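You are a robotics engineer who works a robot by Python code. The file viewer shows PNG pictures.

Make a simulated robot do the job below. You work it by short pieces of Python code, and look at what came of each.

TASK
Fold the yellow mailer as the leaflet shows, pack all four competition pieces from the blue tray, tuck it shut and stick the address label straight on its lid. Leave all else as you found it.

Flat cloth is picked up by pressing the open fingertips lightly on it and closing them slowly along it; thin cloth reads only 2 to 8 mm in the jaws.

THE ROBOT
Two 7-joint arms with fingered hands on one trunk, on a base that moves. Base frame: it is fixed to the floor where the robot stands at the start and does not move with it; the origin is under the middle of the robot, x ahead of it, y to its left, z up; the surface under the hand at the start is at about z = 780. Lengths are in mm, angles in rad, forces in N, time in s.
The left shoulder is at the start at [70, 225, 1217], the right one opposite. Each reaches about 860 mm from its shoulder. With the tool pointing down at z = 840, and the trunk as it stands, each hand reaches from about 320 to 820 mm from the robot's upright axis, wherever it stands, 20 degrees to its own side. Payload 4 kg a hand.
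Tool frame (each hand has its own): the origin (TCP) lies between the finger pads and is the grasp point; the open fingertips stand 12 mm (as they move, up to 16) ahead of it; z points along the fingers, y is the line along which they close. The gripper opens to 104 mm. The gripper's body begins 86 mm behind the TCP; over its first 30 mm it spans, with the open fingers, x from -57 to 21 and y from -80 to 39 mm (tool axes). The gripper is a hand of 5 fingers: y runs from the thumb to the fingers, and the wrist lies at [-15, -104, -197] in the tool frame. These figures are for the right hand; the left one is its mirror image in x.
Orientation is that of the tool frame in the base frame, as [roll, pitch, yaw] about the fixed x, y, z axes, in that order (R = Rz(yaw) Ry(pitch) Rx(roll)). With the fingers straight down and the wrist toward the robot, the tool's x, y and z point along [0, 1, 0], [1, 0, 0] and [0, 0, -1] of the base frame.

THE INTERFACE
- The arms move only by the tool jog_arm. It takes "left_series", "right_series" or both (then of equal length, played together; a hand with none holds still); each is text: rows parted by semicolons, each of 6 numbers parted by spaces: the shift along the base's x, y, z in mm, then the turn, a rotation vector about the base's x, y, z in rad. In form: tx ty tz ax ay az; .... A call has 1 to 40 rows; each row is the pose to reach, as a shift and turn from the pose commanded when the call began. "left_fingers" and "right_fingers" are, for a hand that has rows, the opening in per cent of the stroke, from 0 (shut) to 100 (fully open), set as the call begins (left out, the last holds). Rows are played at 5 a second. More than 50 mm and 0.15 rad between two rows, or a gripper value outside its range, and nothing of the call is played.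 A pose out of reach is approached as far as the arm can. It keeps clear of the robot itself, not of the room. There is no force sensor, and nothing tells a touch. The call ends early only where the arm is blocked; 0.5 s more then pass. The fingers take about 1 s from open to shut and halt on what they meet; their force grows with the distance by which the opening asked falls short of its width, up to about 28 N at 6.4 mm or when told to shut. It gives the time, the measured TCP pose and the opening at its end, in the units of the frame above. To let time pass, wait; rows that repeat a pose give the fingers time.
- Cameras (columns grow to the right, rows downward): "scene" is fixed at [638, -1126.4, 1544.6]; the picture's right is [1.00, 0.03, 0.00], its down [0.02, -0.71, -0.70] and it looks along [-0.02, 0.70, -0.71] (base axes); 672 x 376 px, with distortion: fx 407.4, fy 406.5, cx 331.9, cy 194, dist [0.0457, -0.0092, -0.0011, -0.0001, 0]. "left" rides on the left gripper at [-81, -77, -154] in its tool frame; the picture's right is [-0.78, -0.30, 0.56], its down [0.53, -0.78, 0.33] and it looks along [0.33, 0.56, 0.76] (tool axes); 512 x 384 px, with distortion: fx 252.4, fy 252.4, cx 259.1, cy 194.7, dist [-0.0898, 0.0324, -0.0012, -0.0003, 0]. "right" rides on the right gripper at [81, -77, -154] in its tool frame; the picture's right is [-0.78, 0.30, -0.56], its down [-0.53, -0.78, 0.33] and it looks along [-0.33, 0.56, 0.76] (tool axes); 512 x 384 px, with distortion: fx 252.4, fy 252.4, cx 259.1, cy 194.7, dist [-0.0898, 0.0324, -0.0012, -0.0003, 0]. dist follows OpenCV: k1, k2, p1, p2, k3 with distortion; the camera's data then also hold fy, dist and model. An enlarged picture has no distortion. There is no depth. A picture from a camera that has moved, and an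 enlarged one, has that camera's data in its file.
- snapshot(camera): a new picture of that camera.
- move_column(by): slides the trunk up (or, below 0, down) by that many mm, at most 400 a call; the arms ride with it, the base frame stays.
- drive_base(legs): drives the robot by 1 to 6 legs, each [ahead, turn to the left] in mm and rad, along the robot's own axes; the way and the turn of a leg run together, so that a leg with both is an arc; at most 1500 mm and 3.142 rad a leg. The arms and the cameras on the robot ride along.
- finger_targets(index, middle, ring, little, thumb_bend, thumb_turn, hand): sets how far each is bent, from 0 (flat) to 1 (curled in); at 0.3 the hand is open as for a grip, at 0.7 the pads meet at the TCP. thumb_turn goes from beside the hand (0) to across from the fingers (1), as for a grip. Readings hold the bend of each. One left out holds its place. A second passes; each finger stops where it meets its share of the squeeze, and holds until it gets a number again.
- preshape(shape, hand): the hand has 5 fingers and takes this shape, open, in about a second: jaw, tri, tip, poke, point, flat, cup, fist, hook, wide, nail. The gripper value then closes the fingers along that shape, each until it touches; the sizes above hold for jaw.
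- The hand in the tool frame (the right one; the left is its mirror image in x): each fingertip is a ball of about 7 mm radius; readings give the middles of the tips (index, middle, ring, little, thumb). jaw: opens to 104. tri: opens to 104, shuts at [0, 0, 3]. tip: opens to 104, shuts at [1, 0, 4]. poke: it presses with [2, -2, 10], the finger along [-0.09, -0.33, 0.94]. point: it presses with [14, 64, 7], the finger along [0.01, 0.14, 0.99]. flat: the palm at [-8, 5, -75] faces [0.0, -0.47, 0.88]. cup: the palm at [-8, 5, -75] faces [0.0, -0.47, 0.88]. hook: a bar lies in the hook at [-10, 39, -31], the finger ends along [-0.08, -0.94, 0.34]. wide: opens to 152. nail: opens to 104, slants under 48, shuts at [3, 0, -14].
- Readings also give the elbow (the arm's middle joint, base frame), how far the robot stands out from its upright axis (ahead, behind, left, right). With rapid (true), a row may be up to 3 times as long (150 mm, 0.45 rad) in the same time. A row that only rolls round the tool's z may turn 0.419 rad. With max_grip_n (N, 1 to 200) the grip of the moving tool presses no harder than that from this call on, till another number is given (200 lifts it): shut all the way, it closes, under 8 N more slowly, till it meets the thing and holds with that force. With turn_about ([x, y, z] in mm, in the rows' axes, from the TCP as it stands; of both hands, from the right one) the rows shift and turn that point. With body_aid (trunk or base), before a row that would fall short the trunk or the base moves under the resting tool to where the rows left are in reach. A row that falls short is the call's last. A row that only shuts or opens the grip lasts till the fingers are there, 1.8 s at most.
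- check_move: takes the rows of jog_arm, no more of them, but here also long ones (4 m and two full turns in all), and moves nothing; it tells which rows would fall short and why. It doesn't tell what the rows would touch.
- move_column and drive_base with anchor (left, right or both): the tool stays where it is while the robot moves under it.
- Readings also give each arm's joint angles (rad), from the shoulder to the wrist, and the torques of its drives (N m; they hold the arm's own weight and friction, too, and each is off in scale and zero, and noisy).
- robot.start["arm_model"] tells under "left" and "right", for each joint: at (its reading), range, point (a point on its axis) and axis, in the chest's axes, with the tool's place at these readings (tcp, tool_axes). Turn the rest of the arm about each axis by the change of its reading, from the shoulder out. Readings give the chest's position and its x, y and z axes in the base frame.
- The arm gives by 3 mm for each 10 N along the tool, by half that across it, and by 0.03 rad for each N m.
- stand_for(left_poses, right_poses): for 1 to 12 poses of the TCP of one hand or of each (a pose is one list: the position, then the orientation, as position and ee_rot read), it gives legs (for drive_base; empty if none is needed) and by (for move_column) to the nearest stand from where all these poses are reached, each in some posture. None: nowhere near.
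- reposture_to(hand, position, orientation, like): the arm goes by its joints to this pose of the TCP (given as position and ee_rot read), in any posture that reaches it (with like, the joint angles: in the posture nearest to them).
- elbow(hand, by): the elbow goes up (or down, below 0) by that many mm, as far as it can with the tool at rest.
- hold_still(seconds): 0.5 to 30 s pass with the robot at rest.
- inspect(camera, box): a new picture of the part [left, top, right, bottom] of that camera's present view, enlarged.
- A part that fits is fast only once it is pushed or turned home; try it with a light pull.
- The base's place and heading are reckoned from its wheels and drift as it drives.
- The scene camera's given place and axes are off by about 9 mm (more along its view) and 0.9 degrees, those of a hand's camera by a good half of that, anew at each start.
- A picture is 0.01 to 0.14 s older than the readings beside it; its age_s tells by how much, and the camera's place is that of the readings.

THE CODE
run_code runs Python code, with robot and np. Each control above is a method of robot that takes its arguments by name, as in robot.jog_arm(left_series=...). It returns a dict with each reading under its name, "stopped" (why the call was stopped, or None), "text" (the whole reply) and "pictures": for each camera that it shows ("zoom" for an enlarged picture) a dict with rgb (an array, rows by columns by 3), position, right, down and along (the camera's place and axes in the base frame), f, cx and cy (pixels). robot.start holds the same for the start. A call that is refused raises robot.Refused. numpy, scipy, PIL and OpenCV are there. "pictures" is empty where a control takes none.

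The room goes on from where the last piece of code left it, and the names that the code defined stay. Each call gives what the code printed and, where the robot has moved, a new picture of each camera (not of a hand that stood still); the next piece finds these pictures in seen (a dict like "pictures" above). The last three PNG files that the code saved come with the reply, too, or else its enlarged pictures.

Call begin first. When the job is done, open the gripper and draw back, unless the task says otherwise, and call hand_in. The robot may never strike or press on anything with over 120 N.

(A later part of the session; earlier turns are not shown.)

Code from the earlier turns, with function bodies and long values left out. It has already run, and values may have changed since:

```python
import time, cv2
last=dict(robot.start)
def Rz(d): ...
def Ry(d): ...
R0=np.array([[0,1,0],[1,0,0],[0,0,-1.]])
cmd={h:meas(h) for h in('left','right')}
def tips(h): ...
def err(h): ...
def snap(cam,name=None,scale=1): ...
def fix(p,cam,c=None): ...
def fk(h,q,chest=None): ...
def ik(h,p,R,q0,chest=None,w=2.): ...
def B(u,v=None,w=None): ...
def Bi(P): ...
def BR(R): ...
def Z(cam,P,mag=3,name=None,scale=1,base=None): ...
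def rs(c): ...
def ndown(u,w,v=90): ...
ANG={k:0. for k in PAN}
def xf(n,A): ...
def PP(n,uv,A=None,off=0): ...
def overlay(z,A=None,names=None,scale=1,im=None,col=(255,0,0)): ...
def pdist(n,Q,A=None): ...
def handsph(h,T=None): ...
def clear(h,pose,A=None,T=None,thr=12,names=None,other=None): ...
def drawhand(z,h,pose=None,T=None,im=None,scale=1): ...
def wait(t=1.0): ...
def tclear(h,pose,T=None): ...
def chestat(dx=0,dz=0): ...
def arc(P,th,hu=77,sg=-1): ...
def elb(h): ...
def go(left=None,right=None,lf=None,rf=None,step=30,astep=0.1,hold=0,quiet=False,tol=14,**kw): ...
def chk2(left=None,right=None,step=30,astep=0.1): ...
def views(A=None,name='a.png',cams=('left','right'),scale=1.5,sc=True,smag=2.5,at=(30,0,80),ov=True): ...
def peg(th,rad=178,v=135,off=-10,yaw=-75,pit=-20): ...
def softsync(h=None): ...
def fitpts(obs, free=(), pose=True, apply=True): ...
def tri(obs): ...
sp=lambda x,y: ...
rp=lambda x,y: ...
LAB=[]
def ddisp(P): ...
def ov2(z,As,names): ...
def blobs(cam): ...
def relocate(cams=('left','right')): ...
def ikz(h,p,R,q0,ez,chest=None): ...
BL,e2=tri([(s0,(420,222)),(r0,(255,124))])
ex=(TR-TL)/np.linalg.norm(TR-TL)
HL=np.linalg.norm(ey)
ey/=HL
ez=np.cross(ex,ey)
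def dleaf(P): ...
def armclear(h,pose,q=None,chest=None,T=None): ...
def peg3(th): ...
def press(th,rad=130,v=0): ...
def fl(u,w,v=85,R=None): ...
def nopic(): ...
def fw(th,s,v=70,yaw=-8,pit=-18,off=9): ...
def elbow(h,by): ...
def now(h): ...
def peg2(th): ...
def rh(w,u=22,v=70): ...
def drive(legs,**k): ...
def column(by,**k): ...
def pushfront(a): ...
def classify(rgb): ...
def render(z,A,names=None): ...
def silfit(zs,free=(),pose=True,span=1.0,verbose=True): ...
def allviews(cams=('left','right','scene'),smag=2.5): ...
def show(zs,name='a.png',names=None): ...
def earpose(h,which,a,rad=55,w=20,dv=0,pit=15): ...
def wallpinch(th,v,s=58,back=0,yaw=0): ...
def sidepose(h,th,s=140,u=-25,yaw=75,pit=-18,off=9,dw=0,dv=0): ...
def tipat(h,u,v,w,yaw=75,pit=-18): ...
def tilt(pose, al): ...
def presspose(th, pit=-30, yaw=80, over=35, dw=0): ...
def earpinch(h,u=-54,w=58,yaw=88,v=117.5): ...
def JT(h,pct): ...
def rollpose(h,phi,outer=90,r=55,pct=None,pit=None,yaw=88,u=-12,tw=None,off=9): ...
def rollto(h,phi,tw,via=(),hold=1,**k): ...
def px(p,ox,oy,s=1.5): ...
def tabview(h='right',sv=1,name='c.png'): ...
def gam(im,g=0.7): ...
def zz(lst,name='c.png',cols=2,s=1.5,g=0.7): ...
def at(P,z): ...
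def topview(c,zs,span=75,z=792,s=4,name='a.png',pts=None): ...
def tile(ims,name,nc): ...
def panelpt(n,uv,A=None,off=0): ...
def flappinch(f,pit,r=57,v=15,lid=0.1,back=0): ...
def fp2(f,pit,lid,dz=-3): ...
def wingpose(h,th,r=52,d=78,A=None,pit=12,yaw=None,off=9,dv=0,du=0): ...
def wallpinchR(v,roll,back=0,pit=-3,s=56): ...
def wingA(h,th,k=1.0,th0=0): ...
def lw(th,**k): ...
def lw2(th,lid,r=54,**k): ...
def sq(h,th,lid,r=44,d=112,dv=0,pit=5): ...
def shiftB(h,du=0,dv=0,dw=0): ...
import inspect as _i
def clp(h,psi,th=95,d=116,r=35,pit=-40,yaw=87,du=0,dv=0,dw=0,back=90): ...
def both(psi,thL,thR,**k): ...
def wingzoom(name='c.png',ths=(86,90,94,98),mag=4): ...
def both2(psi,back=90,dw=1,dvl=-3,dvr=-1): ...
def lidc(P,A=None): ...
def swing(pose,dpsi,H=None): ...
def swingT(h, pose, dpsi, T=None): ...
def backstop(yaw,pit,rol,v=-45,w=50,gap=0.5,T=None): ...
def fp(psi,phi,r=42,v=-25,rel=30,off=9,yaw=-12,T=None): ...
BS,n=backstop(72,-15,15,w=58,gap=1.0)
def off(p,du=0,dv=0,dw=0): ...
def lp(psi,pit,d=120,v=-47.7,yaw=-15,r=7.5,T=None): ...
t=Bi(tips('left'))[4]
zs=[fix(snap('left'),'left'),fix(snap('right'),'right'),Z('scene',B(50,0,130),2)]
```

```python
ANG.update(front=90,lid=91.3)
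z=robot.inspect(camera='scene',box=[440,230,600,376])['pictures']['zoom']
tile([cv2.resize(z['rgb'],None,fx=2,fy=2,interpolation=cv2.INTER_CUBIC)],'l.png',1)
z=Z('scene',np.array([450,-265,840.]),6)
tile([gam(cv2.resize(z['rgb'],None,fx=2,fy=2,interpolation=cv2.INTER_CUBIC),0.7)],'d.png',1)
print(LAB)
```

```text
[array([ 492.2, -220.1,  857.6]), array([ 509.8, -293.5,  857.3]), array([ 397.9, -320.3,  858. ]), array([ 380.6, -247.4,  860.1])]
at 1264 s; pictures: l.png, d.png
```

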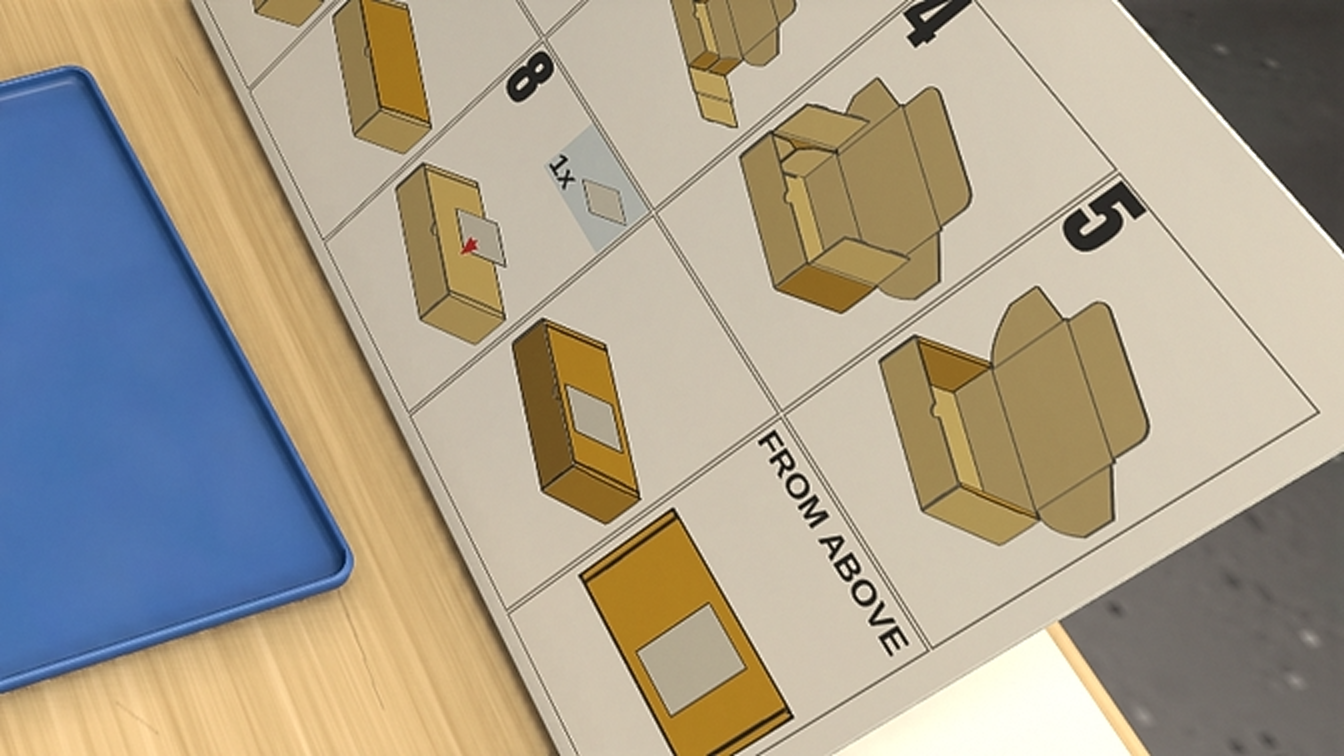

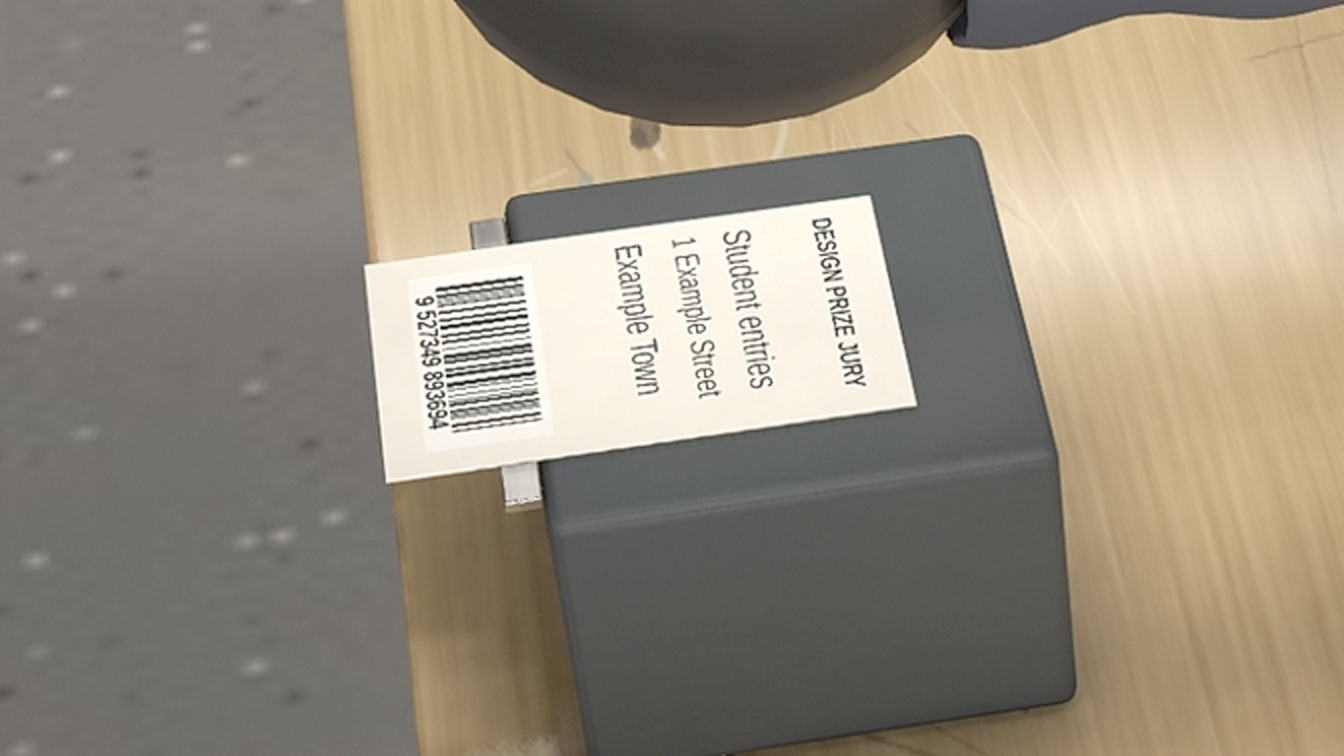

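```python
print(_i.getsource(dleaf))
Rv=Rz(-12)@Ry(-25)@R0
WR=[(B(0,-230,240),BR(Rz(45)@Ry(-15)@R0)),(np.array([690,-450,1040.]),Rz(10)@Ry(-20)@R0),(np.array([690,-660,1010.]),Rv)]
for w in WR: print(armclear('right',w))
print(chk2(right=WR))
go(right=WR,step=30,astep=0.1)
z=snap('right'); tile([cv2.resize(z['rgb'],None,fx=2,fy=2,interpolation=cv2.INTER_CUBIC)],'a.png',1)
```

```text
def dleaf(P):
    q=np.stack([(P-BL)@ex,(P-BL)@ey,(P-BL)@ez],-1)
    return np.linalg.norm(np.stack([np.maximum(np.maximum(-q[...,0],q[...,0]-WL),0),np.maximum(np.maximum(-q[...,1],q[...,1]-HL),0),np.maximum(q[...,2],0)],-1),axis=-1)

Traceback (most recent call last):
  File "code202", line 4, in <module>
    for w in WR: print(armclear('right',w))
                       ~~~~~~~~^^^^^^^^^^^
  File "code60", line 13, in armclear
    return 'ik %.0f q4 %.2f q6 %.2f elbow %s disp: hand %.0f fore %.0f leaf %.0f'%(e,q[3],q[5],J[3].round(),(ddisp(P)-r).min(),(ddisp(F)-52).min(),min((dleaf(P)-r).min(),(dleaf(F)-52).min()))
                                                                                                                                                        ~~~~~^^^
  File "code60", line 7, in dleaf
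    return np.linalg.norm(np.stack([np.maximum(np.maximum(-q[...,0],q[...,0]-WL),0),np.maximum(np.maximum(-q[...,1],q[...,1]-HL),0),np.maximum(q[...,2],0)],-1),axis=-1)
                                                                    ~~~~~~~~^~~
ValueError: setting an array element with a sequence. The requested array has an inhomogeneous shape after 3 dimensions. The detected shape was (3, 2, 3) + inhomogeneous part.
at 1264 s; pictures: none, as the robot has not moved
```

```python
WL=500.; print(BL,ex,ey,ez,HL)
for w in WR: print(armclear('right',w))
print(chk2(right=WR))
go(right=WR,step=30,astep=0.1)
z=snap('right'); tile([cv2.resize(z['rgb'],None,fx=2,fy=2,interpolation=cv2.INTER_CUBIC)],'a.png',1)
```

```text
[ 834.6 -443.3  781.1] [ 0.2 -1.  -0. ] [0.5 0.1 0.9] [-0.8 -0.2  0.5] 304.9544464373151
ik 0 q4 2.07 q6 -0.80 elbow [ 399. -619. 1149.] disp: hand 225 fore 289 leaf 228
ik 0 q4 2.21 q6 -0.63 elbow [ 272. -663. 1228.] disp: hand 262 fore 323 leaf 239
ik 0 q4 1.88 q6 -0.44 elbow [ 209. -661. 1206.] disp: hand 327 fore 372 leaf 263
every row is in reach
right B [  -6.3 -611.2  227.3] err [-0.9  2.  -1.7] [-0.2  0.3  0.3] w 0.0 elbow [219.3, -661.9, 1244.4]
at 1268 s; pictures: scene, right, a.png
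```

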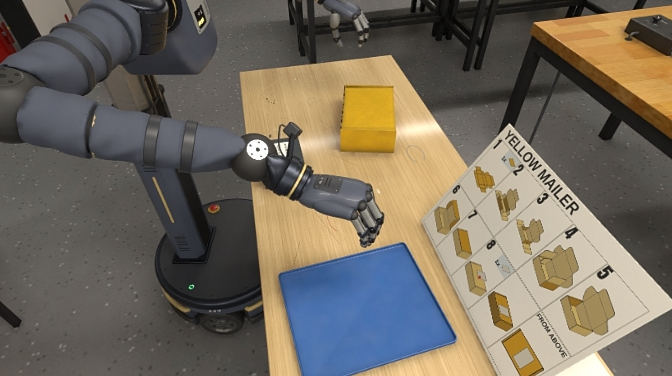

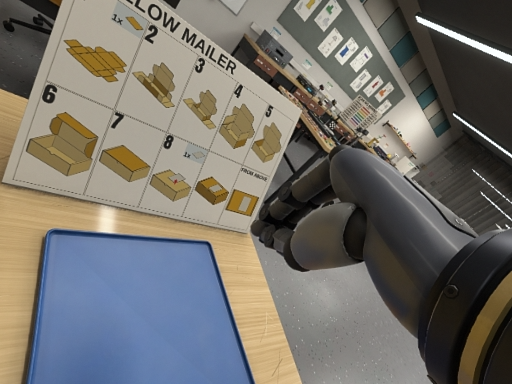

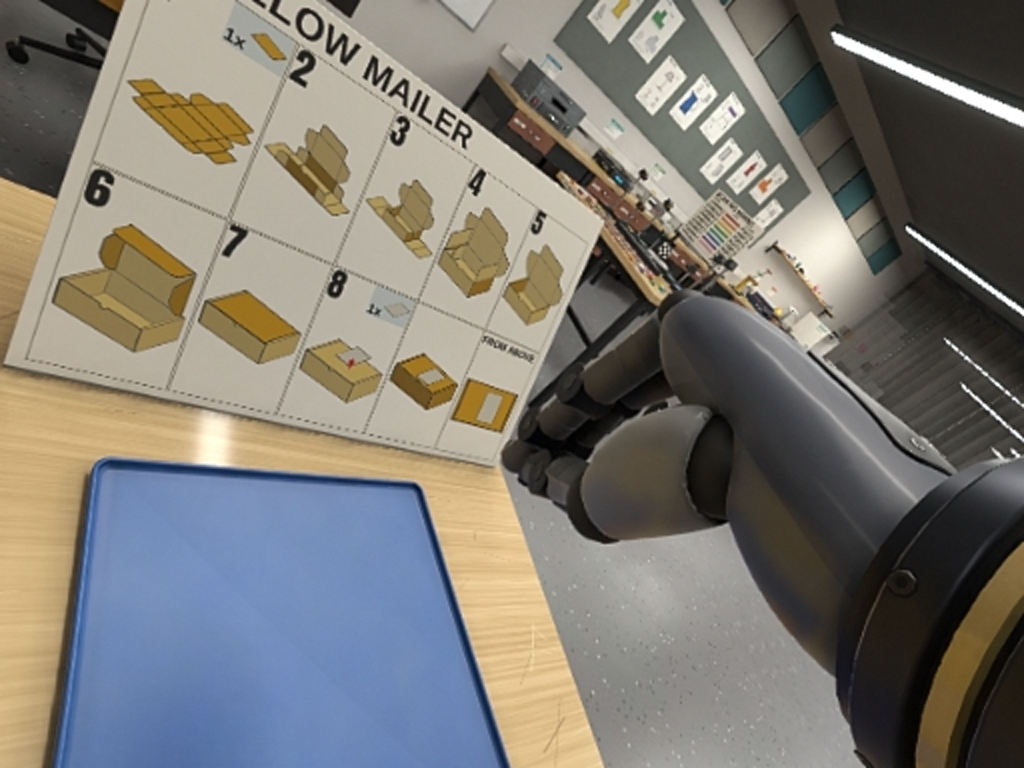

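```python
WL=620.
z=robot.inspect(camera='right',box=[185,150,281,222])['pictures']['zoom']
zl=z['rgb']; tile([cv2.resize(zl,None,fx=2,fy=2,interpolation=cv2.INTER_CUBIC)],'a.png',1); print(zl.shape)
```

```text
(384, 512, 3)
at 1268 s; pictures: a.png
```

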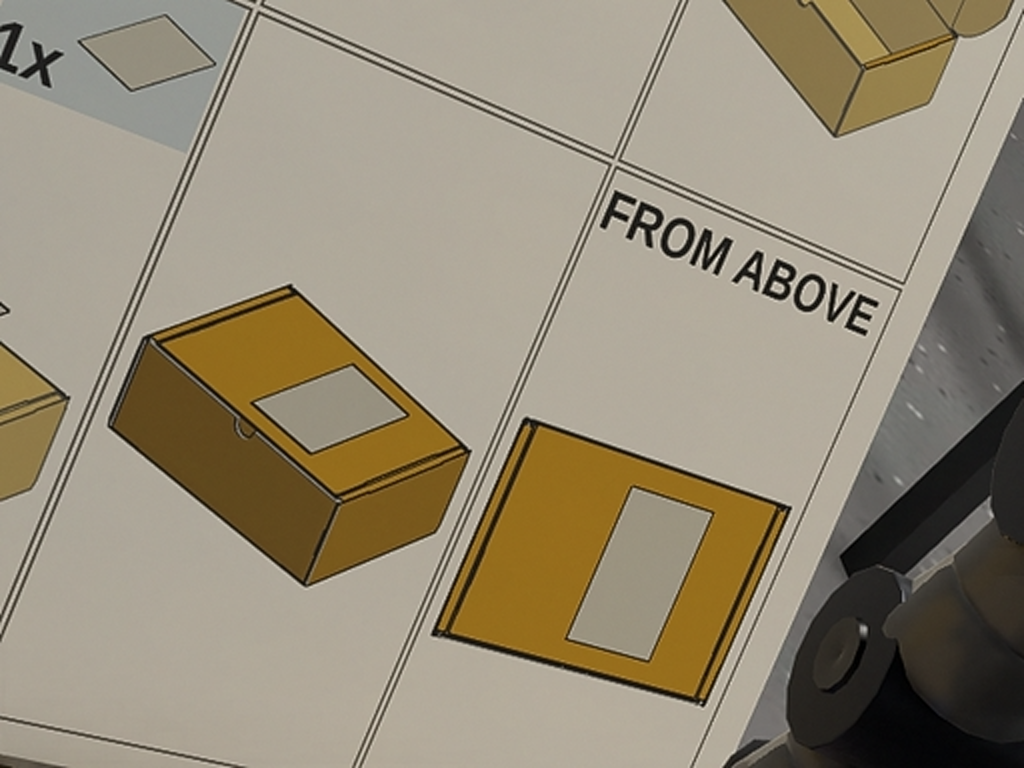

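```python
z=robot.inspect(camera='right',box=[218,182,266,218])['pictures']['zoom']
im=cv2.resize(z['rgb'],None,fx=2,fy=2,interpolation=cv2.INTER_CUBIC); tile([im],'a.png',1)
src=np.float32([(525,419),(791,508),(704,705),(432,634)]); dst=np.float32([(78.5,122.5),(78.5,-122.5),(-78.5,-122.5),(-78.5,122.5)])
H=cv2.getPerspectiveTransform(src,dst)
q=cv2.perspectiveTransform(np.float32([[(632,487),(713,512),(648,661),(566,639)]]),H)[0]; print(q,q.mean(0))
dst2=np.float32([(60,60),(60+245*3,60),(60+245*3,60+157*3),(60,60+157*3)])
H2=cv2.getPerspectiveTransform(src/2,dst2)
tile([cv2.warpPerspective(zl,H2,(120+245*3,120+157*3),flags=cv2.INTER_CUBIC)],'b.png',1)
```

```text
[[ 57.3  17.8]
 [ 58.2 -57.3]
 [-57.9 -57.7]
 [-58.   17.5]] [ -0.1 -19.9]
at 1268 s; pictures: a.png, b.png
```

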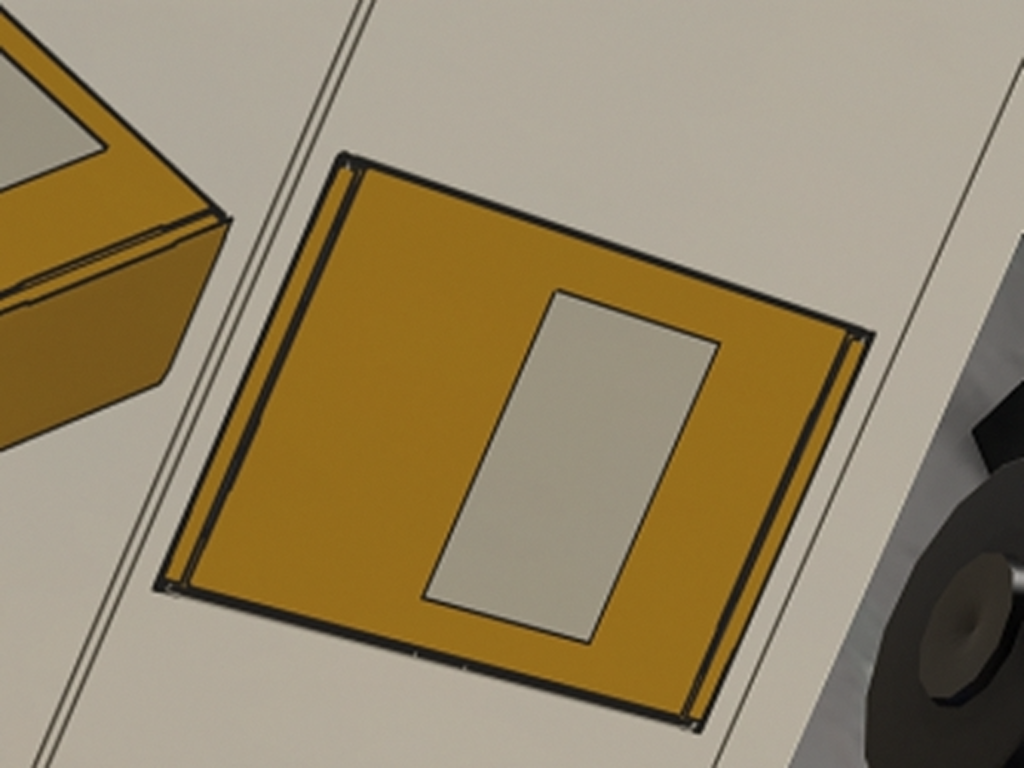

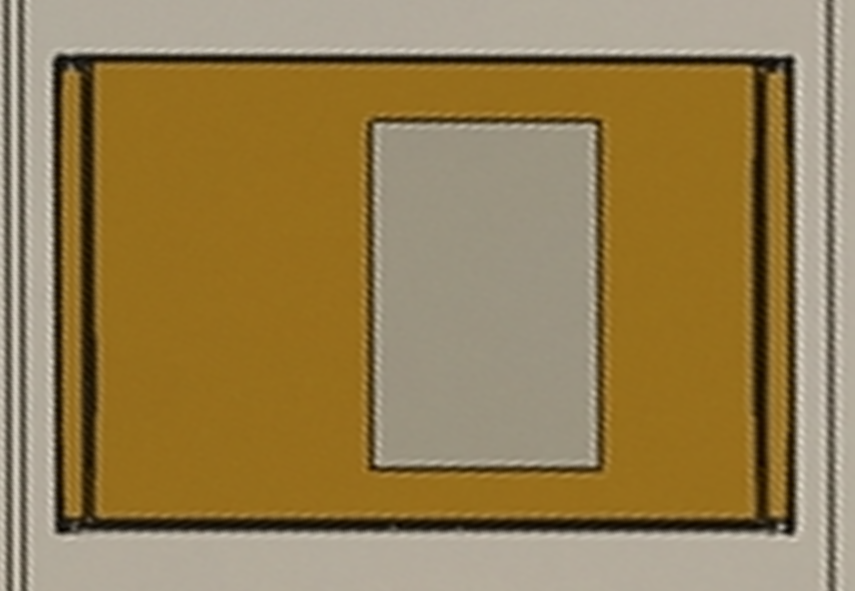

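```python
from scipy.spatial.transform import Rotation as Rot
LABT=(0.,-20.)
def pose6(p): return [float(x) for x in p[0]]+[float(x) for x in Rot.from_matrix(p[1]).as_euler('xyz')]
LN=(LAB[2]+LAB[3])/2; LF=(LAB[0]+LAB[1])/2; la=(LF-LN); lyaw=np.degrees(np.arctan2(la[1],la[0])); print(LN,LF,lyaw)
Rp=Rz(lyaw)@Ry(-90)@R0
pick=(LN+Rp[:,2]*10,Rp); prep=(LN-Rp[:,2]*60,Rp)
Rq=BR(Ry(-70)@R0); place=(B(-42,-20,117),Rq)
print(robot.stand_for(right_poses=[pose6(prep),pose6(pick)])['text'][:300])
print(robot.stand_for(right_poses=[pose6(prep),pose6(pick),pose6(place)])['text'][:300])
```

```text
[ 389.2 -283.8  859.1] [ 501.  -256.8  857.5] 13.574889721968285
legs: []
by: 0.0
legs: []
by: 0.0
at 1268 s; pictures: scene
```

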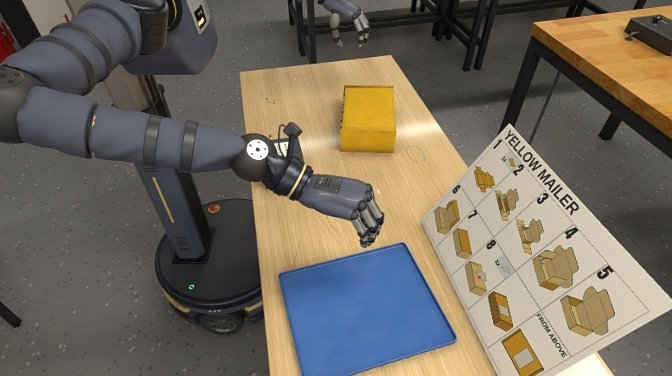

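```python
ch0=(np.array(last['chest position']),np.array(last['chest axes']).T)
def simpath(h,wps,dch=(0,0,0),start=None,every=None):
    ch=(ch0[0]+np.array(dch,float),ch0[1]); q=np.array(last[h+'_joint angles'])
    prev=(cmd[h][0]+np.array(dch,float),cmd[h][1])
    for w in wps:
        dR=Rot.from_matrix(w[1]@prev[1].T).as_rotvec(); n=int(max(np.linalg.norm(w[0]-prev[0])/30,np.linalg.norm(dR)/0.12))+1; md=1e9; em=0
        for i in range(1,n+1):
            p=(prev[0]+(w[0]-prev[0])*i/n,Rot.from_rotvec(dR*i/n).as_matrix()@prev[1]); q,e=ik(h,*p,q,ch); em=max(em,e)
            J=fk(h,q,ch)[2]; md=min(md,(ddisp(np.linspace(J[3],J[5],10))-52).min())
        print('  ',np.round(q,2).tolist(),'e',round(em),'elbow',J[3].round(),'wrist',J[5].round(),'fore-disp',round(md)); prev=w
wp=[(np.array([430,-500,1000.]),Rz(0)@Ry(-55)@R0),(prep[0]+[0,-40,60],Rp),prep,pick,(pick[0]+[-40,-10,70],Rp),(B(-110,-20,170),BR(Ry(-80)@R0)),place]
for d in ((0,0,0),(-120,-4,0),(-120,-4,-120),(-200,-6,-150)):
    print(d); simpath('right',wp,d)
```

```text
(0, 0, 0)
   [1.23, 2.33, -2.55, 2.39, -2.0, -1.04, 2.8] e 0 elbow [  49. -587. 1284.] wrist [ 209. -515. 1028.] fore-disp 256
   [-0.37, 1.0, -1.44, 1.79, -2.44, -1.99, 2.24] e 0 elbow [ 194. -603. 1043.] wrist [ 143. -399.  815.] fore-disp 215
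   [-0.32, 0.79, -1.43, 1.55, -2.41, -1.98, 2.29] e 0 elbow [ 184. -556.  991.] wrist [ 143. -359.  755.] fore-disp 206
   [-0.21, 0.78, -1.39, 1.61, -2.33, -1.85, 2.32] e 0 elbow [ 210. -553.  983.] wrist [ 211. -342.  755.] fore-disp 137
   [-0.32, 0.94, -1.43, 1.88, -2.43, -1.84, 2.17] e 0 elbow [ 198. -589. 1024.] wrist [ 171. -352.  825.] fore-disp 149
   [0.06, 0.14, -1.17, 1.69, -1.95, -1.27, 1.71] e 0 elbow [ 281. -360.  898.] wrist [393. -71. 882.] fore-disp -2
   [0.13, 0.09, -1.07, 1.55, -1.76, -1.16, 1.75] e 0 elbow [ 306. -345.  900.] wrist [452. -73. 867.] fore-disp -26
(-120, -4, 0)
   [2.02, 2.55, -2.55, 2.38, -1.81, -0.23, 2.62] e 4 elbow [ -95. -540. 1097.] wrist [ 208. -518. 1031.] fore-disp 262
   [0.29, 1.01, -1.92, 1.85, -2.09, -1.99, 2.22] e 0 elbow [ 190. -606. 1042.] wrist [ 143. -399.  815.] fore-disp 215
   [0.2, 0.81, -1.83, 1.61, -2.06, -1.99, 2.26] e 0 elbow [ 183. -560.  987.] wrist [ 143. -359.  755.] fore-disp 206
   [0.31, 0.77, -1.78, 1.58, -1.96, -1.88, 2.32] e 0 elbow [ 211. -550.  986.] wrist [ 211. -342.  755.] fore-disp 137
   [0.29, 0.94, -1.82, 1.91, -2.06, -1.85, 2.15] e 0 elbow [ 196. -590. 1023.] wrist [ 171. -352.  825.] fore-disp 149
   [0.58, 0.16, -1.46, 1.44, -1.46, -1.49, 1.81] e 0 elbow [ 316. -364.  952.] wrist [393. -71. 882.] fore-disp 4
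   [0.63, 0.1, -1.39, 1.21, -1.3, -1.32, 1.93] e 0 elbow [ 330. -343.  961.] wrist [452. -73. 867.] fore-disp 3
(-120, -4, -120)
   [1.94, 2.5, -2.1, 2.49, -0.35, -0.05, 1.51] e 28 elbow [ -93. -557. 1005.] wrist [ 217. -546. 1015.] fore-disp 255
   [1.64, 2.55, -2.55, 2.49, 0.51, 0.95, 0.13] e 115 elbow [-126. -541. 1072.] wrist [ 141. -495.  921.] fore-disp 231
   [1.65, 2.55, -2.55, 2.47, 0.39, 0.88, 0.23] e 172 elbow [-126. -541. 1067.] wrist [ 143. -500.  916.] fore-disp 258
   [1.87, 2.55, -2.55, 2.49, 0.34, 0.64, 0.34] e 186 elbow [-111. -540. 1012.] wrist [ 184. -493.  927.] fore-disp 223
   [1.78, 2.55, -2.55, 2.49, 0.42, 0.83, 0.24] e 169 elbow [-119. -540. 1035.] wrist [ 168. -493.  924.] fore-disp 227
   [0.9, 0.22, -1.59, 1.78, 1.99, 1.64, -1.58] e 154 elbow [ 389. -381.  902.] wrist [393. -71. 882.] fore-disp -26
   [0.9, 0.2, -1.52, 1.58, 2.18, 1.48, -1.46] e 0 elbow [ 391. -376.  903.] wrist [452. -73. 867.] fore-disp -28
(-200, -6, -150)
   [1.81, 2.07, -1.96, 2.49, -0.31, -0.47, 1.67] e 2 elbow [ -75. -642. 1035.] wrist [ 210. -517. 1027.] fore-disp 258
   [1.15, 1.2, -2.5, 2.35, -1.85, -1.87, 2.12] e 21 elbow [ 174. -639. 1009.] wrist [ 143. -399.  815.] fore-disp 215
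   [0.95, 0.94, -2.39, 2.17, -1.83, -1.99, 2.02] e 0 elbow [ 219. -592.  944.] wrist [ 143. -359.  755.] fore-disp 201
   [1.04, 0.88, -2.29, 2.08, -1.63, -1.9, 2.13] e 0 elbow [ 245. -579.  953.] wrist [ 211. -342.  755.] fore-disp 137
   [1.12, 1.05, -2.35, 2.37, -1.73, -1.83, 2.0] e 0 elbow [ 214. -613.  987.] wrist [ 171. -352.  825.] fore-disp 149
   [1.21, 0.19, -1.75, 1.6, -0.83, -1.66, 1.78] e 0 elbow [ 359. -371.  958.] wrist [393. -71. 882.] fore-disp -5
   [1.19, 0.14, -1.7, 1.36, -0.69, -1.44, 1.88] e 0 elbow [ 358. -357.  951.] wrist [452. -73. 867.] fore-disp -5
at 1268 s; pictures: none, as the robot has not moved
```

```python
FL=Rz(180)
def up(yaw,pit,rol=180): return Rz(yaw)@Ry(pit)@R0@Rz(rol)
Rp=up(lyaw,-90); pick=(LN+Rp[:,2]*10,Rp); prep=(LN-Rp[:,2]*50,Rp)
Rq=BR(up(0,-70)); place=(B(-42,-20,117),Rq)
wp=[(np.array([600,-500,1020.]),up(5,-65,30)),(np.array([520,-430,1000.]),up(10,-80,100)),(np.array([430,-380,960.]),up(13,-85,170)),(prep[0]+[0,-10,50],Rp),prep,pick,(pick[0]+[-40,-10,70],Rp),(B(-110,-20,170),BR(up(0,-80))),place]
for d in ((0,0,0),(0,0,100),(-120,-4,0),(-120,-4,60),(-200,-6,0)):
    print(d); simpath('right',wp,d)
print(chk2(right=wp))
```

```text
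(0, 0, 0)
   [1.57, 1.74, -2.55, 2.34, -1.18, -1.31, 2.76] e 0 elbow [ 218. -662. 1210.] wrist [ 377. -480. 1015.] fore-disp 158
   [-0.92, 0.24, 0.04, 2.49, -1.12, -0.7, 2.98] e 36 elbow [  12. -421. 1016.] wrist [ 317. -363.  994.] fore-disp 109
   [-1.07, -0.38, 0.64, 2.49, 1.28, -0.87, 1.73] e 73 elbow [ -16. -230. 1063.] wrist [ 221. -422. 1003.] fore-disp 111
   [-1.13, -0.38, 0.58, 2.47, 1.32, -1.03, 1.8] e 87 elbow [ -25. -230. 1079.] wrist [ 211. -413.  995.] fore-disp 194
   [-1.13, -0.38, 0.44, 2.25, 1.41, -0.85, 1.53] e 82 elbow [ -24. -227. 1078.] wrist [ 194. -387.  925.] fore-disp 171
   [-1.13, -0.38, 0.21, 2.37, 1.03, -0.67, 1.82] e 64 elbow [ -22. -223. 1078.] wrist [ 236. -338.  948.] fore-disp 132
   [-1.13, -0.38, 0.49, 2.49, 1.27, -0.97, 1.81] e 88 elbow [ -24. -228. 1079.] wrist [ 222. -397.  994.] fore-disp 145
   [-0.44, -0.38, -0.53, 2.34, -0.49, -1.22, 2.98] e 115 elbow [ 135. -205.  945.] wrist [ 417. -159. 1067.] fore-disp 126
   [-0.11, -0.38, -0.31, 2.07, -0.34, -1.41, 2.98] e 120 elbow [ 233. -205.  922.] wrist [ 516. -164. 1045.] fore-disp 66
(0, 0, 100)
   [1.2, 1.31, -2.52, 2.05, -1.12, -1.74, 2.98] e 0 elbow [ 348. -646. 1276.] wrist [ 377. -480. 1015.] fore-disp 158
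   [-0.89, -0.03, 0.12, 2.31, -1.22, -0.41, 2.98] e 0 elbow [   8. -335. 1103.] wrist [ 311. -360. 1038.] fore-disp 132
   [-1.13, -0.21, 0.35, 2.45, 0.84, -0.62, 2.09] e 0 elbow [ -35. -280. 1172.] wrist [ 240. -390. 1077.] fore-disp 158
   [-1.13, -0.38, 0.39, 2.09, 1.56, -0.74, 1.3] e 45 elbow [ -23. -227. 1178.] wrist [ 170. -370.  981.] fore-disp 210
   [-1.13, -0.38, 0.3, 1.96, 1.68, -0.63, 1.1] e 32 elbow [ -23. -225. 1178.] wrist [ 154. -338.  948.] fore-disp 205
   [-1.09, -0.38, 0.19, 2.05, 1.37, -0.5, 1.38] e 9 elbow [ -15. -223. 1165.] wrist [ 204. -313.  964.] fore-disp 162
   [-1.13, -0.38, 0.33, 2.19, 1.39, -0.71, 1.47] e 51 elbow [ -23. -226. 1178.] wrist [ 196. -358. 1002.] fore-disp 178
   [-0.52, -0.38, -0.37, 2.1, -0.33, -0.88, 2.98] e 107 elbow [ 114. -208. 1053.] wrist [ 420. -157. 1069.] fore-disp 162
   [-0.19, -0.38, -0.21, 1.83, -0.24, -1.08, 2.98] e 112 elbow [ 211. -208. 1023.] wrist [ 517. -163. 1045.] fore-disp 127
(-120, -4, 0)
   [1.42, 1.41, -2.19, 2.1, -0.87, -1.29, 2.76] e 0 elbow [ 208. -659. 1204.] wrist [ 377. -480. 1015.] fore-disp 158
   [-0.27, 0.87, -0.36, 2.43, -0.65, -1.38, 2.98] e 0 elbow [ 100. -586. 1011.] wrist [ 311. -360. 1038.] fore-disp 132
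   [-0.55, -0.07, 0.4, 2.49, 0.52, -1.12, 2.5] e 48 elbow [ -25. -327.  936.] wrist [ 257. -413. 1033.] fore-disp 158
   [-1.09, -0.38, 0.18, 2.49, 0.85, -0.68, 2.03] e 49 elbow [-136. -227. 1068.] wrist [ 142. -338.  984.] fore-disp 185
   [-1.07, -0.37, 0.14, 2.42, 0.76, -0.65, 2.06] e 4 elbow [-133. -229. 1061.] wrist [ 145. -327.  964.] fore-disp 216
   [-0.85, -0.38, 0.1, 2.39, 0.48, -0.75, 2.28] e 0 elbow [ -90. -224. 1010.] wrist [ 204. -313.  964.] fore-disp 162
   [-1.04, -0.38, 0.1, 2.49, 0.7, -0.66, 2.12] e 40 elbow [-127. -225. 1054.] wrist [ 161. -321.  986.] fore-disp 186
   [0.02, -0.38, -0.3, 2.02, -0.32, -1.32, 2.98] e 120 elbow [ 154. -208.  923.] wrist [ 425. -163. 1068.] fore-disp 113
   [0.29, -0.38, -0.12, 1.66, -0.23, -1.37, 2.98] e 121 elbow [ 234. -209.  939.] wrist [ 522. -167. 1046.] fore-disp 75
(-120, -4, 60)
   [1.25, 1.28, -2.19, 1.95, -0.93, -1.4, 2.89] e 0 elbow [ 243. -646. 1241.] wrist [ 377. -480. 1015.] fore-disp 158
   [-0.39, 0.65, -0.29, 2.27, -0.82, -1.15, 2.98] e 0 elbow [  55. -536. 1034.] wrist [ 311. -360. 1038.] fore-disp 132
   [-0.74, 0.25, 0.15, 2.49, 0.24, -0.9, 2.98] e 1 elbow [ -66. -430. 1038.] wrist [ 240. -391. 1076.] fore-disp 158
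   [-1.08, 0.11, -0.05, 2.39, 0.19, -0.39, 2.91] e 0 elbow [-146. -380. 1113.] wrist [ 145. -337. 1014.] fore-disp 224
   [-1.0, 0.09, -0.09, 2.21, 0.18, -0.29, 2.9] e 0 elbow [-133. -374. 1093.] wrist [ 145. -327.  964.] fore-disp 216
   [-0.81, 0.03, -0.09, 2.18, 0.15, -0.46, 2.9] e 0 elbow [ -93. -352. 1045.] wrist [ 204. -313.  964.] fore-disp 162
   [-1.02, 0.05, -0.08, 2.45, 0.15, -0.51, 2.9] e 0 elbow [-138. -360. 1097.] wrist [ 164. -323. 1034.] fore-disp 186
   [-0.05, -0.38, -0.25, 1.9, -0.27, -1.11, 2.98] e 116 elbow [ 131. -210.  981.] wrist [ 425. -162. 1068.] fore-disp 139
   [0.24, -0.38, -0.08, 1.53, -0.2, -1.18, 2.98] e 117 elbow [ 220. -210.  994.] wrist [ 523. -166. 1046.] fore-disp 110
(-200, -6, 0)
   [1.24, 1.26, -1.87, 1.87, -0.78, -1.15, 2.74] e 0 elbow [ 173. -644. 1182.] wrist [ 377. -480. 1015.] fore-disp 157
   [0.09, 0.87, -0.54, 2.22, -0.5, -1.38, 2.98] e 0 elbow [  98. -584. 1009.] wrist [ 311. -360. 1038.] fore-disp 132
   [-0.31, 0.26, 0.15, 2.49, 0.29, -1.32, 2.98] e 0 elbow [ -24. -429.  917.] wrist [ 240. -390. 1077.] fore-disp 158
   [-0.76, -0.08, 0.04, 2.49, 0.29, -0.83, 2.75] e 13 elbow [-162. -322.  975.] wrist [ 147. -338. 1003.] fore-disp 217
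   [-0.78, -0.09, 0.01, 2.37, 0.28, -0.71, 2.72] e 0 elbow [-165. -317.  978.] wrist [ 145. -327.  964.] fore-disp 216
   [-0.56, -0.15, -0.0, 2.28, 0.2, -0.84, 2.74] e 0 elbow [-106. -296.  939.] wrist [ 204. -313.  964.] fore-disp 162
   [-0.66, -0.19, 0.02, 2.49, 0.24, -0.94, 2.69] e 18 elbow [-134. -284.  958.] wrist [ 169. -323. 1014.] fore-disp 186
   [0.28, -0.38, -0.17, 1.74, -0.25, -1.27, 2.98] e 121 elbow [ 151. -210.  938.] wrist [ 429. -165. 1069.] fore-disp 119
   [0.56, -0.38, 0.02, 1.29, -0.2, -1.25, 2.98] e 120 elbow [ 228. -211.  977.] wrist [ 527. -167. 1047.] fore-disp 99
right hand would fall short: row 9, 10, 11, 12, 13, 14, 15, 16, 17, 18, 19, 20, 21, 22, 23, 24, 25, 26, 27, 28, 29, 30, 31, 32, 33, 34, 35, 36, 37, 38, 39, 40 (row 9: joint 3, 7 at its end (1 is at the shoulder); short by 8.0 mm and 0.105 rad; another posture of the arm reaches the last pose; with body_aid the robot looks for a place from which the rows are in reach)
at 1268 s; pictures: scene
```

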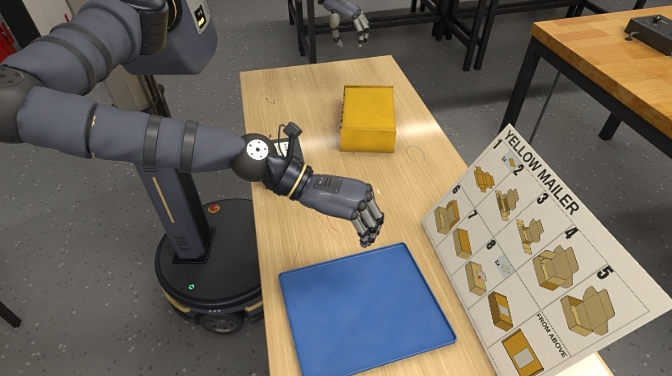

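```python
print(last['right_joint angles'])
wp=[(np.array([560,-520,1010.]),up(0,-35,-40)),(np.array([500,-470,1000.]),up(5,-45,-110)),(np.array([430,-400,980.]),up(10,-60,-170)),(prep[0]+[0,-10,50],Rp),prep,pick,(pick[0]+[-30,-8,50],Rp),(B(-110,-20,170),BR(up(0,-80))),place]
for d in ((0,0,100),(-120,-4,0),(-120,-4,80),(-200,-6,0),(-200,-6,60)):
    print(d); simpath('right',wp,d)
```

```text
[1.19, 1.773, -1.52, 1.888, 0.492, -0.37, 1.19]
(0, 0, 100)
   [1.82, 2.1, -2.4, 2.09, -0.3, 0.24, 0.9] e 0 elbow [ 115. -629. 1274.] wrist [ 389. -599. 1131.] fore-disp 322
   [1.44, 1.98, -2.06, 2.22, -1.04, 0.59, 0.6] e 0 elbow [ 147. -647. 1332.] wrist [ 404. -572. 1175.] fore-disp 325
   [1.46, 1.9, -2.55, 2.49, -2.84, 0.56, 1.08] e 47 elbow [ 167. -653. 1320.] wrist [ 325. -461. 1133.] fore-disp 256
   [0.14, 0.97, -2.12, 2.19, -1.23, -1.55, -1.2] e 141 elbow [ 278. -595. 1126.] wrist [ 145. -337. 1014.] fore-disp 241
   [0.13, 0.86, -2.08, 2.01, -1.17, -1.52, -1.12] e 0 elbow [ 279. -572. 1099.] wrist [ 145. -327.  964.] fore-disp 215
   [0.24, 0.87, -2.02, 2.05, -1.05, -1.43, -1.17] e 0 elbow [ 306. -571. 1103.] wrist [ 204. -313.  964.] fore-disp 162
   [0.19, 0.94, -2.08, 2.21, -1.14, -1.52, -1.25] e 0 elbow [ 291. -589. 1120.] wrist [ 174. -321. 1014.] fore-disp 188
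   [0.52, 0.12, -1.43, 1.86, -0.22, -1.74, -1.69] e 0 elbow [ 418. -349. 1041.] wrist [ 430.  -43. 1088.] fore-disp 128
   [0.58, 0.11, -1.29, 1.6, 0.02, -1.53, -1.8] e 0 elbow [ 437. -344. 1052.] wrist [ 525.  -46. 1064.] fore-disp 133
(-120, -4, 0)
   [0.86, 1.76, -1.27, 2.01, 0.1, 0.11, 0.95] e 0 elbow [ 114. -666. 1259.] wrist [ 389. -599. 1131.] fore-disp 322
   [0.52, 1.78, -0.83, 2.07, -0.82, 0.68, 0.82] e 0 elbow [ 127. -663. 1281.] wrist [ 404. -572. 1175.] fore-disp 325
   [-0.02, 1.81, -0.36, 2.49, -1.95, 0.79, 1.01] e 29 elbow [ 163. -659. 1297.] wrist [ 344. -441. 1168.] fore-disp 277
   [-1.13, 0.06, -0.02, 2.49, -2.84, 0.41, -0.35] e 73 elbow [-156. -366. 1067.] wrist [ 142. -338.  984.] fore-disp 191
   [-1.09, 0.0, -0.04, 2.42, -2.84, 0.44, -0.41] e 4 elbow [-151. -346. 1055.] wrist [ 145. -327.  964.] fore-disp 216
   [-0.86, -0.16, -0.01, 2.39, -2.84, 0.66, -0.53] e 0 elbow [-104. -292. 1000.] wrist [ 204. -313.  964.] fore-disp 162
   [-1.0, -0.12, -0.02, 2.49, -2.79, 0.59, -0.54] e 22 elbow [-134. -305. 1033.] wrist [ 173. -320.  988.] fore-disp 188
   [-0.12, -0.38, -0.05, 1.94, -2.84, 0.95, -0.44] e 195 elbow [ 113. -214.  920.] wrist [ 418. -226.  978.] fore-disp 56
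   [1.0, 0.08, -1.32, 1.4, -2.72, 1.48, 1.29] e 0 elbow [ 413. -335. 1051.] wrist [ 525.  -46. 1064.] fore-disp 134
(-120, -4, 80)
   [2.02, 1.69, -2.55, 1.9, 0.4, 0.13, 0.47] e 0 elbow [ 124. -667. 1279.] wrist [ 389. -599. 1131.] fore-disp 323
   [1.6, 1.65, -2.03, 1.99, -1.01, 0.63, 0.81] e 0 elbow [ 135. -668. 1297.] wrist [ 404. -572. 1175.] fore-disp 325
   [1.46, 1.55, -2.12, 2.49, -2.44, 0.88, 1.19] e 0 elbow [ 164. -666. 1294.] wrist [ 314. -424. 1170.] fore-disp 281
   [-1.05, 0.07, -0.03, 2.32, -2.84, 0.36, -0.35] e 14 elbow [-143. -369. 1125.] wrist [ 145. -337. 1014.] fore-disp 239
   [-0.98, 0.06, -0.07, 2.14, -2.84, 0.25, -0.38] e 0 elbow [-129. -365. 1105.] wrist [ 145. -327.  964.] fore-disp 216
   [-0.8, -0.04, -0.05, 2.11, -2.84, 0.42, -0.45] e 0 elbow [ -90. -330. 1062.] wrist [ 204. -313.  964.] fore-disp 162
   [-0.95, -0.04, -0.04, 2.31, -2.84, 0.47, -0.44] e 0 elbow [-125. -333. 1098.] wrist [ 174. -321. 1014.] fore-disp 188
   [-0.16, -0.38, -0.05, 1.72, -2.84, 0.66, -0.51] e 173 elbow [  99. -215. 1001.] wrist [ 408. -199.  982.] fore-disp 71
   [0.87, 0.04, -1.33, 1.23, -2.84, 1.31, 1.29] e 178 elbow [ 388. -323. 1097.] wrist [ 525.  -46. 1064.] fore-disp 57
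(-200, -6, 0)
   [0.82, 1.51, -1.08, 1.77, 2.16, -0.2, -1.14] e 0 elbow [  96. -667. 1208.] wrist [ 389. -599. 1131.] fore-disp 322
   [0.87, 1.47, -0.98, 1.82, 2.05, -0.91, -2.11] e 0 elbow [ 109. -664. 1202.] wrist [ 404. -572. 1175.] fore-disp 325
   [0.87, 1.44, -1.06, 2.36, 1.16, -1.14, -2.2] e 0 elbow [ 116. -662. 1194.] wrist [ 314. -424. 1170.] fore-disp 281
   [-0.38, 0.99, -0.7, 2.49, -0.47, -0.98, -1.97] e 28 elbow [   5. -611. 1043.] wrist [ 147. -338. 1003.] fore-disp 219
   [-0.38, 0.9, -0.75, 2.37, -0.55, -0.92, -1.96] e 0 elbow [  -5. -593. 1022.] wrist [ 145. -327.  964.] fore-disp 216
   [-0.16, 0.82, -0.77, 2.28, -0.35, -0.95, -2.08] e 0 elbow [  36. -573.  993.] wrist [ 204. -313.  964.] fore-disp 162
   [-0.23, 0.92, -0.74, 2.48, -0.34, -1.06, -2.08] e 0 elbow [  27. -595. 1018.] wrist [ 174. -321. 1014.] fore-disp 188
   [0.65, -0.13, -0.82, 1.48, -0.19, -1.54, -2.27] e 0 elbow [ 259. -276.  976.] wrist [ 430.  -43. 1088.] fore-disp 108
   [0.82, -0.21, -0.7, 1.01, -0.02, -1.36, -2.35] e 0 elbow [ 295. -250. 1020.] wrist [ 525.  -46. 1064.] fore-disp 109
(-200, -6, 60)
   [0.46, 1.42, -0.82, 1.7, -0.68, 0.15, 1.6] e 2 elbow [ 104. -662. 1235.] wrist [ 389. -599. 1131.] fore-disp 322
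   [0.55, 1.4, -0.77, 1.77, -1.14, 0.83, 0.95] e 0 elbow [ 112. -660. 1233.] wrist [ 404. -572. 1175.] fore-disp 325
   [0.55, 1.37, -0.92, 2.3, -2.17, 1.06, 0.95] e 0 elbow [ 116. -657. 1222.] wrist [ 314. -424. 1170.] fore-disp 281
   [-0.77, -0.04, 0.02, 2.34, -2.83, 0.68, -0.41] e 1 elbow [-164. -334. 1036.] wrist [ 145. -337. 1014.] fore-disp 241
   [-0.75, -0.04, -0.01, 2.16, -2.83, 0.53, -0.44] e 0 elbow [-158. -334. 1031.] wrist [ 145. -327.  964.] fore-disp 216
   [-0.56, -0.17, 0.04, 2.09, -2.84, 0.66, -0.54] e 0 elbow [-104. -289.  999.] wrist [ 204. -313.  964.] fore-disp 162
   [-0.67, -0.19, 0.04, 2.3, -2.84, 0.77, -0.53] e 0 elbow [-135. -285. 1019.] wrist [ 174. -321. 1014.] fore-disp 188
   [0.14, -0.38, 0.03, 1.49, -2.84, 0.71, -0.48] e 178 elbow [ 110. -215.  985.] wrist [ 420. -198.  981.] fore-disp 70
   [1.03, -0.08, -1.32, 0.85, -2.69, 1.13, 1.14] e 0 elbow [ 333. -283. 1121.] wrist [ 525.  -46. 1064.] fore-disp 184
at 1268 s; pictures: none, as the robot has not moved
```

```python
column(100)
ch0=(np.array(last['chest position']),np.array(last['chest axes']).T)
qg=np.array([0.4,0.95,-2.0,2.05,-0.9,-1.45,-1.25])
T1=(np.array([520,-400,960.]),Rp)
q1,e=ik('right',*T1,qg); print(q1.round(2),e)
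q0=np.array(last['right_joint angles'])
for f in np.linspace(0,1,7):
    q=q0+(q1-q0)*f; p,R,J=fk('right',q); C,r,nm=handsph('right'); print(p.round(),'minz',((p+C@R.T)[:,2]-r).min().round(),armclear('right',(p,R),q=q))
```

```text
column None [174.3, -112.3, 1324.6]
[ 0.6  1.4 -1.9  2.3 -0.9 -0.9 -1.1] 0.02532469050844923
[ 689. -660. 1109.] minz 1100.0 ik 0 q4 1.89 q6 -0.37 elbow [ 219. -663. 1343.] disp: hand 405 fore 444 leaf 313
[ 659. -644. 1039.] minz 1026.0 ik 0 q4 1.96 q6 -0.46 elbow [ 236. -665. 1338.] disp: hand 303 fore 381 leaf 301
[ 632. -624.  994.] minz 978.0 ik 0 q4 2.04 q6 -0.56 elbow [ 251. -665. 1330.] disp: hand 247 fore 321 leaf 294
[ 609. -589.  967.] minz 950.0 ik 0 q4 2.11 q6 -0.65 elbow [ 265. -665. 1319.] disp: hand 219 fore 266 leaf 293
[ 587. -538.  952.] minz 930.0 ik 0 q4 2.19 q6 -0.74 elbow [ 276. -664. 1306.] disp: hand 162 fore 220 leaf 293
[ 559. -472.  950.] minz 916.0 ik 0 q4 2.26 q6 -0.83 elbow [ 283. -662. 1290.] disp: hand 106 fore 192 leaf 312
[ 520. -400.  960.] minz 917.0 ik 0 q4 2.34 q6 -0.93 elbow [ 288. -659. 1273.] disp: hand 73 fore 185 leaf 350
at 1271 s; pictures: scene, right, left
```

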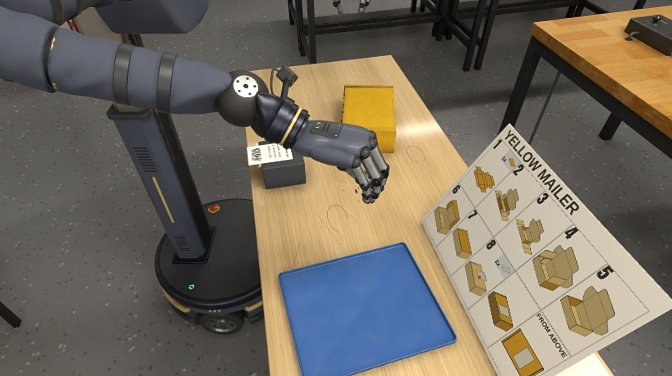

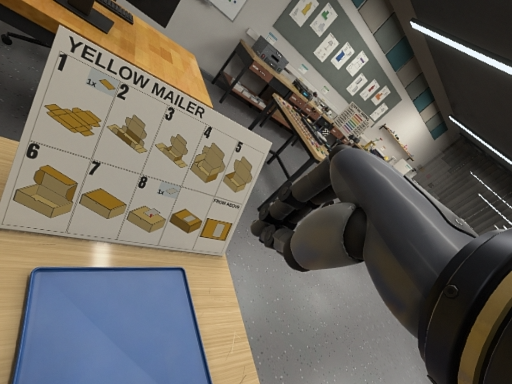

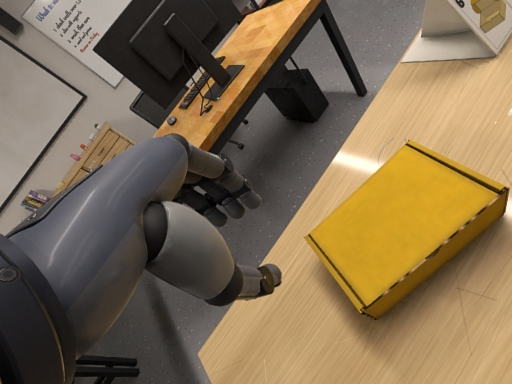

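```python
wps=[fk('right',q0+(q1-q0)*f)[:2] for f in np.linspace(0,1,7)[1:-1]]+[T1]
prep=(LN-Rp[:,2]*55,Rp)
wp2=[(np.array([400,-370,940.]),Rp),(prep[0]+[0,-15,45],Rp),prep]
print(chk2(right=wps+wp2))
go(right=wps,step=30,astep=0.1,rf=40); print(last['right_joint angles'],now('right'))
print(chk2(right=wp2))
go(right=wp2,step=20,astep=0.1); print(last['right_joint angles'],now('right'),last['right_fingertips'])
z=fix(snap('right'),'right'); tile([cv2.resize(z['rgb'],None,fx=2,fy=2,interpolation=cv2.INTER_CUBIC)],'a.png',1)
```

```text
right hand would fall short: row 35, 36, 37, 38, 39, 40 (row 35: the arm would meet the robot's body; short by 5.0 mm and 0.0 rad; another posture of the arm reaches the last pose; with body_aid the robot looks for a place from which the rows are in reach)
right B [-183.2 -358.6  177.9] err [ 1.   0.6 -1.1] [-0.   0.  -0.2] w 39.9 elbow [291.1, -657.9, 1272.7]
[0.559, 1.438, -1.892, 2.323, -0.885, -0.934, -1.136] ik 0 q4 2.32 q6 -0.93 elbow [ 291. -656. 1273.] disp: hand 69 fore 183 leaf 338
every row is in reach
right B [-371.2 -263.2   79.7] err [ 0.6 -0.9  1.6] [-0.   0.  -0.4] w 40.2 elbow [273.7, -573.4, 1099.7]
[0.103, 0.869, -2.066, 2.002, -1.189, -1.518, -1.114] ik 0 q4 2.00 q6 -1.52 elbow [ 274. -573. 1100.] disp: hand 43 fore 219 leaf 508 [[5.8, 27.8, 3.6], [-11.3, 27.8, 4.0], [-27.9, 28.5, 0.0], [-42.2, 30.4, -11.7], [-0.3, -28.8, 2.7]]
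at 1282 s; pictures: scene, right, a.png
```

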